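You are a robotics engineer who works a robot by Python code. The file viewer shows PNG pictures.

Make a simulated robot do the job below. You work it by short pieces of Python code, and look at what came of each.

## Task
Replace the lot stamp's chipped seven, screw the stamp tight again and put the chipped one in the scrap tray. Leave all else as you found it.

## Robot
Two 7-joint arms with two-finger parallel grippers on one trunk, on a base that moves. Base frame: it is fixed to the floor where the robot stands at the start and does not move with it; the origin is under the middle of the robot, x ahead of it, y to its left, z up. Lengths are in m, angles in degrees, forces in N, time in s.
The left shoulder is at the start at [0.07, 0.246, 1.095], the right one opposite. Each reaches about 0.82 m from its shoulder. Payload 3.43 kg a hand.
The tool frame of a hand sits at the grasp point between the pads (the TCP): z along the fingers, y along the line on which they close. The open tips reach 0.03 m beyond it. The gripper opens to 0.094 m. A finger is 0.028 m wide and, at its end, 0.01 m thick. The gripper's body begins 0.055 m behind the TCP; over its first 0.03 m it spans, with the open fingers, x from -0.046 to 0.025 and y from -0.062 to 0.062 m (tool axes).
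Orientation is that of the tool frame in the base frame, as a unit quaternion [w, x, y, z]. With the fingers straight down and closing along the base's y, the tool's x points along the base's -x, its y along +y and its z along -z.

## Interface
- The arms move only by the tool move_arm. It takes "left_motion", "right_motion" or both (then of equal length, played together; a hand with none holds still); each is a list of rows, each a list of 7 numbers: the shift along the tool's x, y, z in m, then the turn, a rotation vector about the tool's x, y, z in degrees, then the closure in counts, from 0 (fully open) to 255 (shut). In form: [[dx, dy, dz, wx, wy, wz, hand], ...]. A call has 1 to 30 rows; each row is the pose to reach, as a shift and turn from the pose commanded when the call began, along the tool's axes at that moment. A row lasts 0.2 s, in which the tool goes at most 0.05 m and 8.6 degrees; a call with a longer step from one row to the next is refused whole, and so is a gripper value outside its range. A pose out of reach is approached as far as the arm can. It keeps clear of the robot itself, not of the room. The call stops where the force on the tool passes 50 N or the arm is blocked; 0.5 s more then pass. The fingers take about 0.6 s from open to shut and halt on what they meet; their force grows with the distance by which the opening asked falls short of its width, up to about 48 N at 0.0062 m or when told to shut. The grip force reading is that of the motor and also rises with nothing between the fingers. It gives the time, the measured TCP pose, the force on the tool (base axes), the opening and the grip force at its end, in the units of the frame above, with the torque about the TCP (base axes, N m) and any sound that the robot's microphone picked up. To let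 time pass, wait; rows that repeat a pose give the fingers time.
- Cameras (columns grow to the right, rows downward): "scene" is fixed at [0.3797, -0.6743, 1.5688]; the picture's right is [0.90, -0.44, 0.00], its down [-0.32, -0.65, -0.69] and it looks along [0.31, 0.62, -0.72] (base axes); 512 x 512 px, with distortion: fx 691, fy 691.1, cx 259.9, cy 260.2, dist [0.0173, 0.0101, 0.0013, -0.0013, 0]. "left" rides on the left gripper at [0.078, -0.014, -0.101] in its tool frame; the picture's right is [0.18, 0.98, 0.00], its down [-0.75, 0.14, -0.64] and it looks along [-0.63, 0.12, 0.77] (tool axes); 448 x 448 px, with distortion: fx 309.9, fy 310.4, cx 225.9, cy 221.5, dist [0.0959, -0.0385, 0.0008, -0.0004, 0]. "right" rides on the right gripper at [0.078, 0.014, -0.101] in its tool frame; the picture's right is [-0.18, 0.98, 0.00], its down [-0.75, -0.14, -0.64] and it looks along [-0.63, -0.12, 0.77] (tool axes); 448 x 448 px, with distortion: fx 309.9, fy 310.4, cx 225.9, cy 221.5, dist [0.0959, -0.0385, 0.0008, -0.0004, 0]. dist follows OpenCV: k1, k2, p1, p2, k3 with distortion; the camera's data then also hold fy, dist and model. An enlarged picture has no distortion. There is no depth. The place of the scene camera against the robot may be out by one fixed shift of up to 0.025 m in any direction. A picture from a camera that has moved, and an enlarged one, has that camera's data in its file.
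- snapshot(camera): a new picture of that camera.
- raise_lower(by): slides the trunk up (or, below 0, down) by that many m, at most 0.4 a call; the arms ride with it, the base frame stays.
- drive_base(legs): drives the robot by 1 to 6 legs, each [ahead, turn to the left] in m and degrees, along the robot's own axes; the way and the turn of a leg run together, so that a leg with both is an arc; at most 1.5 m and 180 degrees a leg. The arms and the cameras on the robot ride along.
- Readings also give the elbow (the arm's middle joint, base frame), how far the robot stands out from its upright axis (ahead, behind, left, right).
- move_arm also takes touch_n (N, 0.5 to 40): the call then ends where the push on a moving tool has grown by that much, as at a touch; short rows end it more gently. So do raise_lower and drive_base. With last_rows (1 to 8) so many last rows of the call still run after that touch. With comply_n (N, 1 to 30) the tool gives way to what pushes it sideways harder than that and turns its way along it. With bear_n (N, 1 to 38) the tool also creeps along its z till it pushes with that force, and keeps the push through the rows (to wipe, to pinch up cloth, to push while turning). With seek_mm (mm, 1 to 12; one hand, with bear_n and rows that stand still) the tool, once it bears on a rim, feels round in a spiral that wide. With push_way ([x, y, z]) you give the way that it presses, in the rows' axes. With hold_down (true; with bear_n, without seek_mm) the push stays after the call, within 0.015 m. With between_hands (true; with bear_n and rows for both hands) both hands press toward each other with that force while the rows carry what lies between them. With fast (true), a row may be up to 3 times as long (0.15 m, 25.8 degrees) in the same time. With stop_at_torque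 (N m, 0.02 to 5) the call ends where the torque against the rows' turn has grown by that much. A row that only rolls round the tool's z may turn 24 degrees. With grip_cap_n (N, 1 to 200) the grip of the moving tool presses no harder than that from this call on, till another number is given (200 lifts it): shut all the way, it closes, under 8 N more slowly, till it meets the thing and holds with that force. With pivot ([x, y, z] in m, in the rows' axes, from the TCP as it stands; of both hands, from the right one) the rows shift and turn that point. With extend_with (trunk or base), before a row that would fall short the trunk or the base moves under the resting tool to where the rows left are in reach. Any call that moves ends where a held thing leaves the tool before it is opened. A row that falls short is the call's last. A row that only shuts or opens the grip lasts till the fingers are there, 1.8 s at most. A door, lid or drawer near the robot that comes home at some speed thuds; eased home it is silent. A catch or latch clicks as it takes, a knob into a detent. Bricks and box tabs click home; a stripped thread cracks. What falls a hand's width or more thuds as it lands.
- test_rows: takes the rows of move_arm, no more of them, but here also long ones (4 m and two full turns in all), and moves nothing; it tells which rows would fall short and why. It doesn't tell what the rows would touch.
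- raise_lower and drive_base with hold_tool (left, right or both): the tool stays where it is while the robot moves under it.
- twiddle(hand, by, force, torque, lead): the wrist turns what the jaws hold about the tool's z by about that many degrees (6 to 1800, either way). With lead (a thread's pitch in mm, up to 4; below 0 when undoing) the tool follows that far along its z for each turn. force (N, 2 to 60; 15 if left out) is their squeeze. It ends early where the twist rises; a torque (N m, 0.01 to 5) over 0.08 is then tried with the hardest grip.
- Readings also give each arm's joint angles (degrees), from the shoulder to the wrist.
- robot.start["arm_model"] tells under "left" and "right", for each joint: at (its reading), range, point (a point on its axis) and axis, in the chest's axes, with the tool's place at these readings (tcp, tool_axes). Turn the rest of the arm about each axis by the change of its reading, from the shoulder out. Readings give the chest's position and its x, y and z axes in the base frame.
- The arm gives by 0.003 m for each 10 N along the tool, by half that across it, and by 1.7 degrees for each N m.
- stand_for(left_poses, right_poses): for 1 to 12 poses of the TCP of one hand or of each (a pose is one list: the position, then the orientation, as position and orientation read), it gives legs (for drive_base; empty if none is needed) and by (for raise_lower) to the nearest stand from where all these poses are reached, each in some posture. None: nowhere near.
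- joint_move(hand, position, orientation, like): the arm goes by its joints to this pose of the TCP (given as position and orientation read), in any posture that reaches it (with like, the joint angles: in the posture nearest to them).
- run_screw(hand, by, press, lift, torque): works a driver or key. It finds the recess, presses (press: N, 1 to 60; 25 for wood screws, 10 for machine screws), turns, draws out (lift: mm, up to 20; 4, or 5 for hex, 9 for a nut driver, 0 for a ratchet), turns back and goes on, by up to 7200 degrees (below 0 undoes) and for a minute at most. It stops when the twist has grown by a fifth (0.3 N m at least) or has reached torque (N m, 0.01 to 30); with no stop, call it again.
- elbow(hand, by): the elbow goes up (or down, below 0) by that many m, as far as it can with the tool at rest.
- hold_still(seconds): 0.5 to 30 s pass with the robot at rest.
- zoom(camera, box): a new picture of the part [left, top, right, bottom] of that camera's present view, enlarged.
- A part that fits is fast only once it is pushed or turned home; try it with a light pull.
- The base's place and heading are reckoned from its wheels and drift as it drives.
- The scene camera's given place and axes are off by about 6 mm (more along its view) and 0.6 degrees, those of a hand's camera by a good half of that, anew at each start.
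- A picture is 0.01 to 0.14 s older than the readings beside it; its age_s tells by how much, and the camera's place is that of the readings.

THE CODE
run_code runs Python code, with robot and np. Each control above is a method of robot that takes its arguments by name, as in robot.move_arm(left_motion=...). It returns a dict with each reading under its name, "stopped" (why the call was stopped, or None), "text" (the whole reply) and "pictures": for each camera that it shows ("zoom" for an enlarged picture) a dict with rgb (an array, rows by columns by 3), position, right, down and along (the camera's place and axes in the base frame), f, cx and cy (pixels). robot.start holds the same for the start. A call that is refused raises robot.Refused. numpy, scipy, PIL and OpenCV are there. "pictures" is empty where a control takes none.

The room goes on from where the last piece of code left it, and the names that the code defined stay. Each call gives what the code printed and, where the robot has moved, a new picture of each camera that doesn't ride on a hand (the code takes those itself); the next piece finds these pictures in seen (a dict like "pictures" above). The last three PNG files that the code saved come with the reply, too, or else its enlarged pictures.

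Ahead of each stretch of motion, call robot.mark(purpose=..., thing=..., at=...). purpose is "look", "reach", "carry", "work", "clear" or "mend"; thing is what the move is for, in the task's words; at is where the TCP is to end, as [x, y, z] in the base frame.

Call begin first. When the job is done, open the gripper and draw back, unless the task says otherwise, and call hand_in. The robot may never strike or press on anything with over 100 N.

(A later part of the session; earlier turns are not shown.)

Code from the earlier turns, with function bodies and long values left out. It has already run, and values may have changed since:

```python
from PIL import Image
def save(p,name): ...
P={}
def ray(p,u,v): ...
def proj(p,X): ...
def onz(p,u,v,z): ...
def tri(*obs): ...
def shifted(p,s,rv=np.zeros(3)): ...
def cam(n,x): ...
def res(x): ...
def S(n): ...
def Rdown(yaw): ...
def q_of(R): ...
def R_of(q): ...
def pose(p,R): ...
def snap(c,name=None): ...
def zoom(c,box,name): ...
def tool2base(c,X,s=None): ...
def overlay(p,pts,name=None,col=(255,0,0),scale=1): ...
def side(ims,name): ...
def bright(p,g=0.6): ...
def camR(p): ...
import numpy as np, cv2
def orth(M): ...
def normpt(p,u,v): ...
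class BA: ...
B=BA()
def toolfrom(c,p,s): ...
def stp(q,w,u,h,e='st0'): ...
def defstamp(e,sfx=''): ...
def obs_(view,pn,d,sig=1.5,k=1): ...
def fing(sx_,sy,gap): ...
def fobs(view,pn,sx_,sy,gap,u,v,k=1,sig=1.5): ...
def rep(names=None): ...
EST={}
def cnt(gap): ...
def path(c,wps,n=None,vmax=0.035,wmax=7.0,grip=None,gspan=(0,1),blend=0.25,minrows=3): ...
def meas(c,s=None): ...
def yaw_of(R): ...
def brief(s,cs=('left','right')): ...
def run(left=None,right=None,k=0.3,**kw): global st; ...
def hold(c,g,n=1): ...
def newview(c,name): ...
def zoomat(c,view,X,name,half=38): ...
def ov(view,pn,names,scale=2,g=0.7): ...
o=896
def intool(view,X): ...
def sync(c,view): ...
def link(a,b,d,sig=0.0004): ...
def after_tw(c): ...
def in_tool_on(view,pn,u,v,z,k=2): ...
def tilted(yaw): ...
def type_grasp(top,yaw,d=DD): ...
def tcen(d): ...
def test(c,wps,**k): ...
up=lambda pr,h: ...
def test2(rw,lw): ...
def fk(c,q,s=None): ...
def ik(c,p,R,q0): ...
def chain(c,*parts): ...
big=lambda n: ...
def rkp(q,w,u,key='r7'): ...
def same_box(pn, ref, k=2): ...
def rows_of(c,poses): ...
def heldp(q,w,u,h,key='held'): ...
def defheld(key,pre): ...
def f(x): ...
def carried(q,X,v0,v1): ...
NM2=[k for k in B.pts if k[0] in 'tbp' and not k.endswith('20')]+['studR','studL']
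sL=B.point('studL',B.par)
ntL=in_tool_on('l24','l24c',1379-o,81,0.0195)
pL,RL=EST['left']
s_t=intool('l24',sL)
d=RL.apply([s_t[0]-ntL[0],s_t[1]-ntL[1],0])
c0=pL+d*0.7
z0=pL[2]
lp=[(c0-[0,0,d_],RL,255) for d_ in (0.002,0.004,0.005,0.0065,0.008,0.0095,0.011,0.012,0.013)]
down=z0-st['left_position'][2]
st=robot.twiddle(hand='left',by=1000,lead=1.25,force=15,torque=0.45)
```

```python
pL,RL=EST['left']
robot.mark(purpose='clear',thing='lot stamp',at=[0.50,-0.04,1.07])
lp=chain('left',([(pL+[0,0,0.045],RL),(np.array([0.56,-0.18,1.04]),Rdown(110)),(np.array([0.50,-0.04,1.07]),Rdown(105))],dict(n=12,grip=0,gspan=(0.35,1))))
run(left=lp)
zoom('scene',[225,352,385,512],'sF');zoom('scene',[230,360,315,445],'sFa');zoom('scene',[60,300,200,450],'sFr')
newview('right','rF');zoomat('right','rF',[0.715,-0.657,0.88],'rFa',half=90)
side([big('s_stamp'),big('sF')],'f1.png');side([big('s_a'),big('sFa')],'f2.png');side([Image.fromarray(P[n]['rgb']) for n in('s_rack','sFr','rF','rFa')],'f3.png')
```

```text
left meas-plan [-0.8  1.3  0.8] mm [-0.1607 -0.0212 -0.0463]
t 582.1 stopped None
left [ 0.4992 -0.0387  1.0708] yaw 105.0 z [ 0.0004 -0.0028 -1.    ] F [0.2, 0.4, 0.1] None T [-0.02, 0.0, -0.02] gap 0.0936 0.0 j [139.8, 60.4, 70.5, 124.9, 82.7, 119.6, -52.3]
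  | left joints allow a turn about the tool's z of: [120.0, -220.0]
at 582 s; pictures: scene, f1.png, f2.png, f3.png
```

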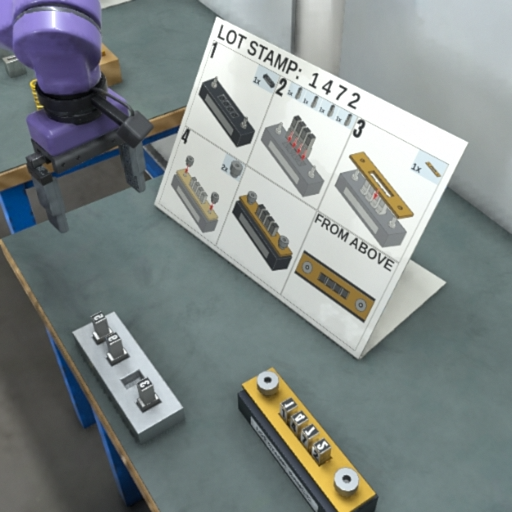

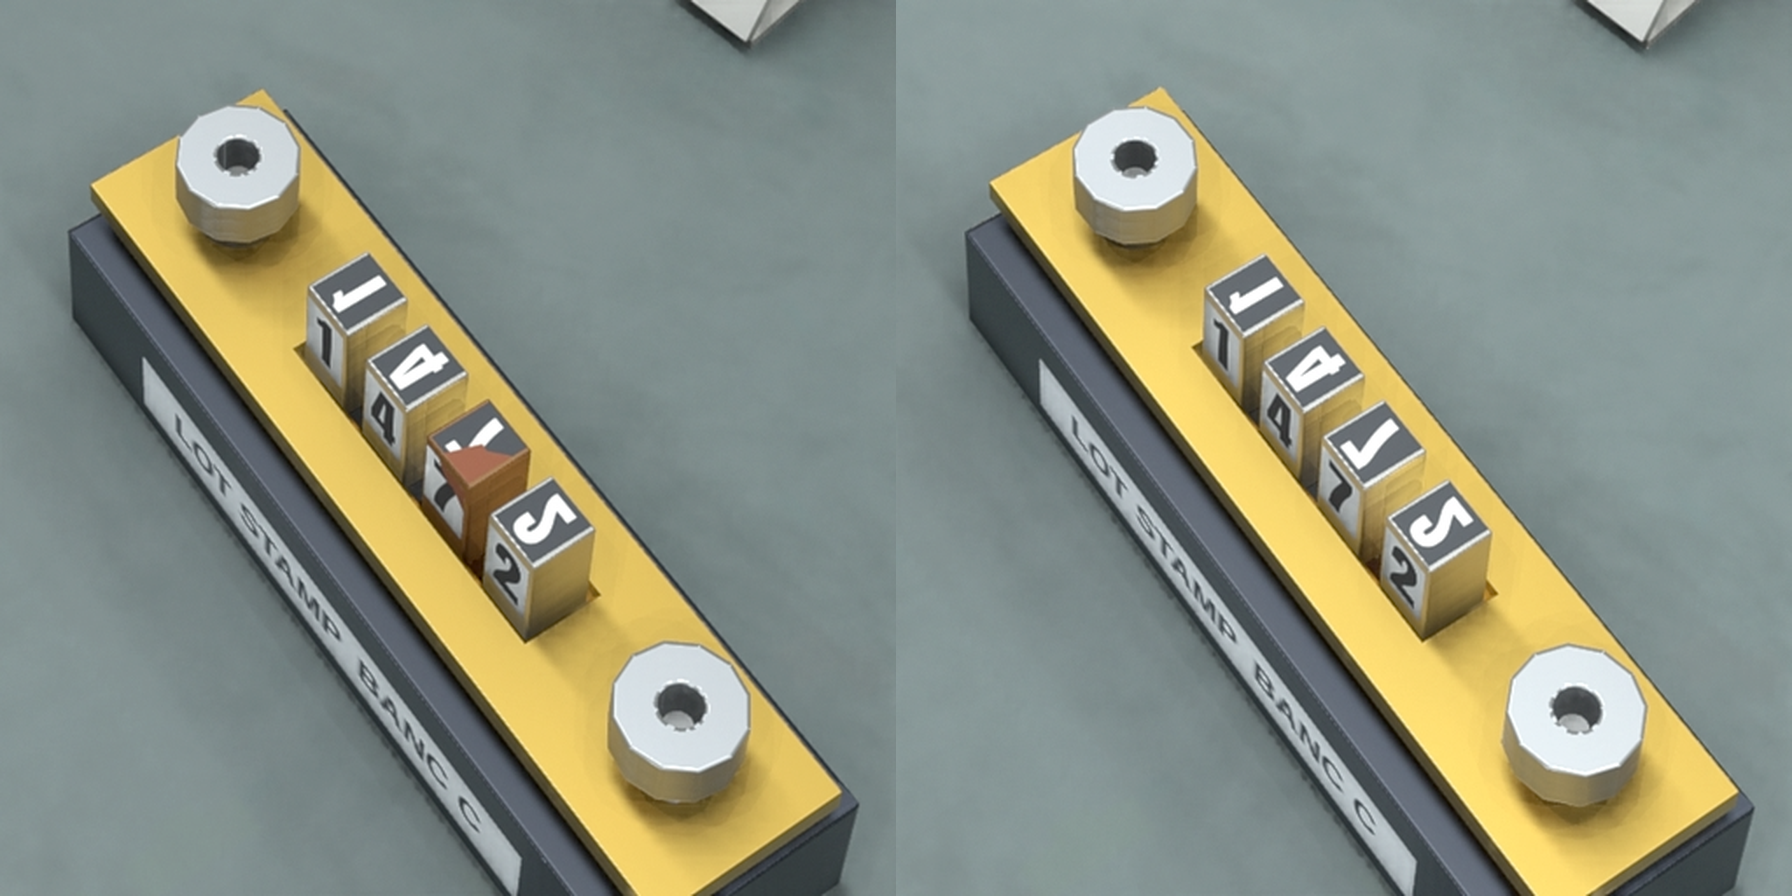

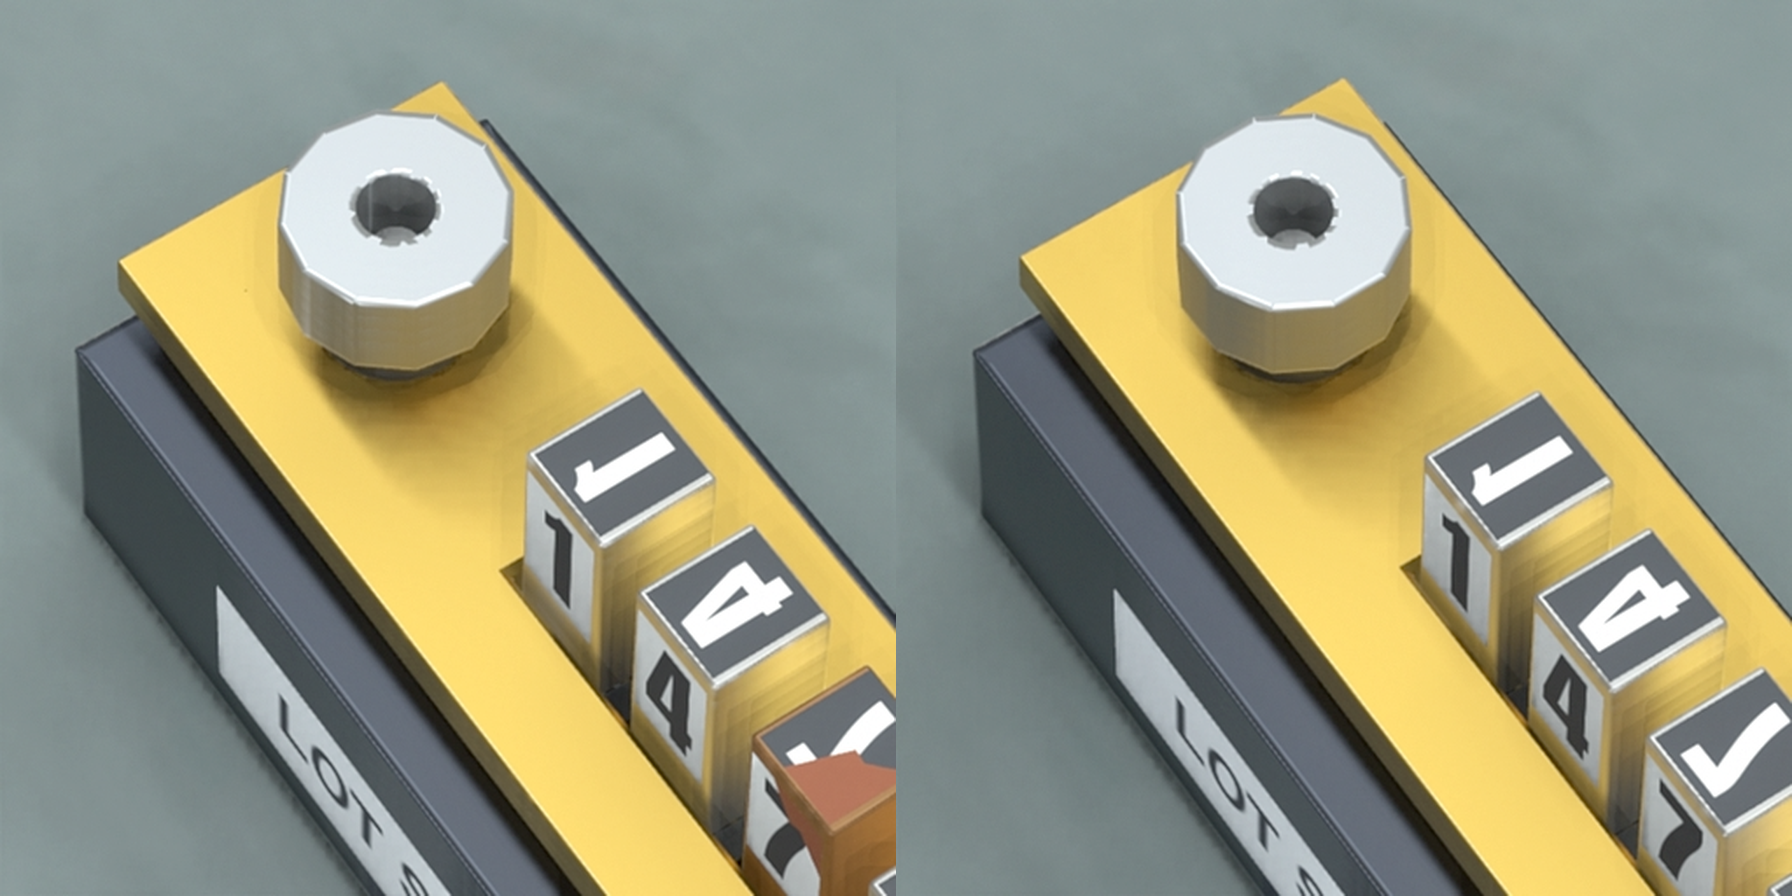

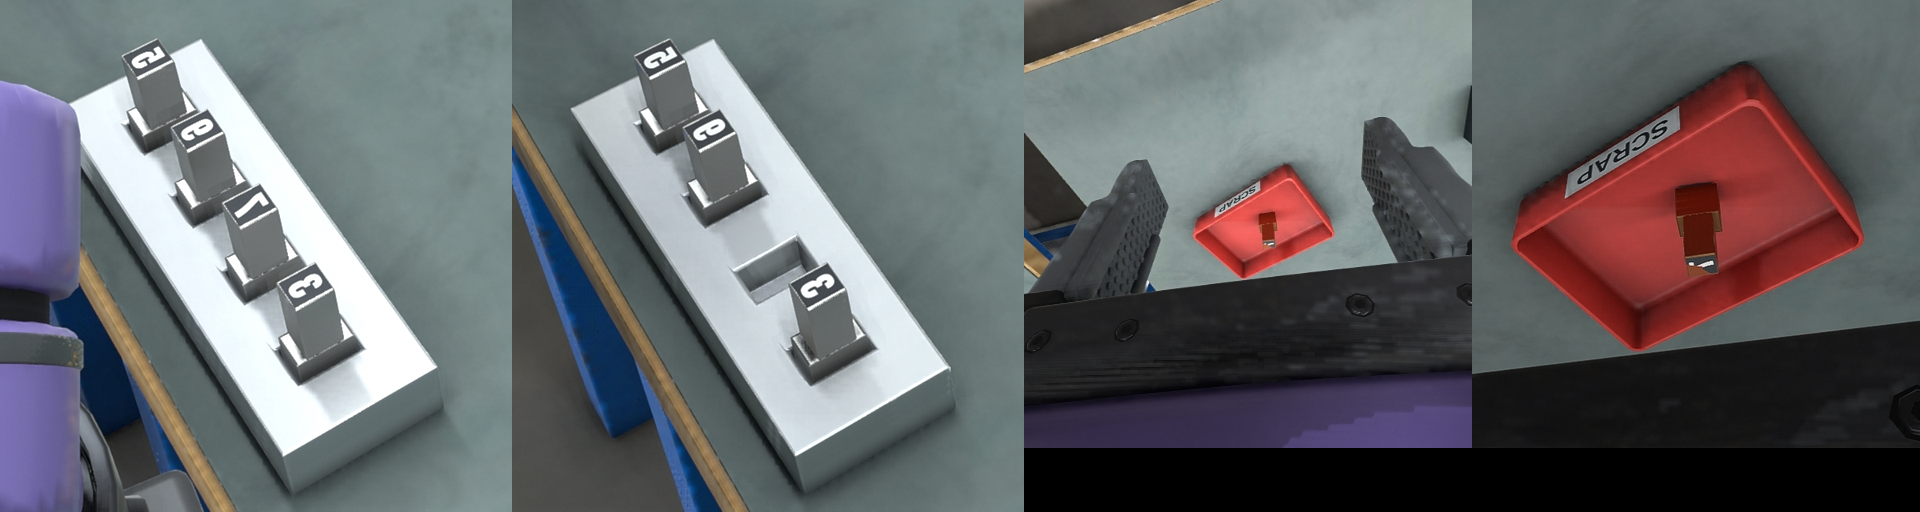

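Request:
hand_in()

```text
Handed in.
```

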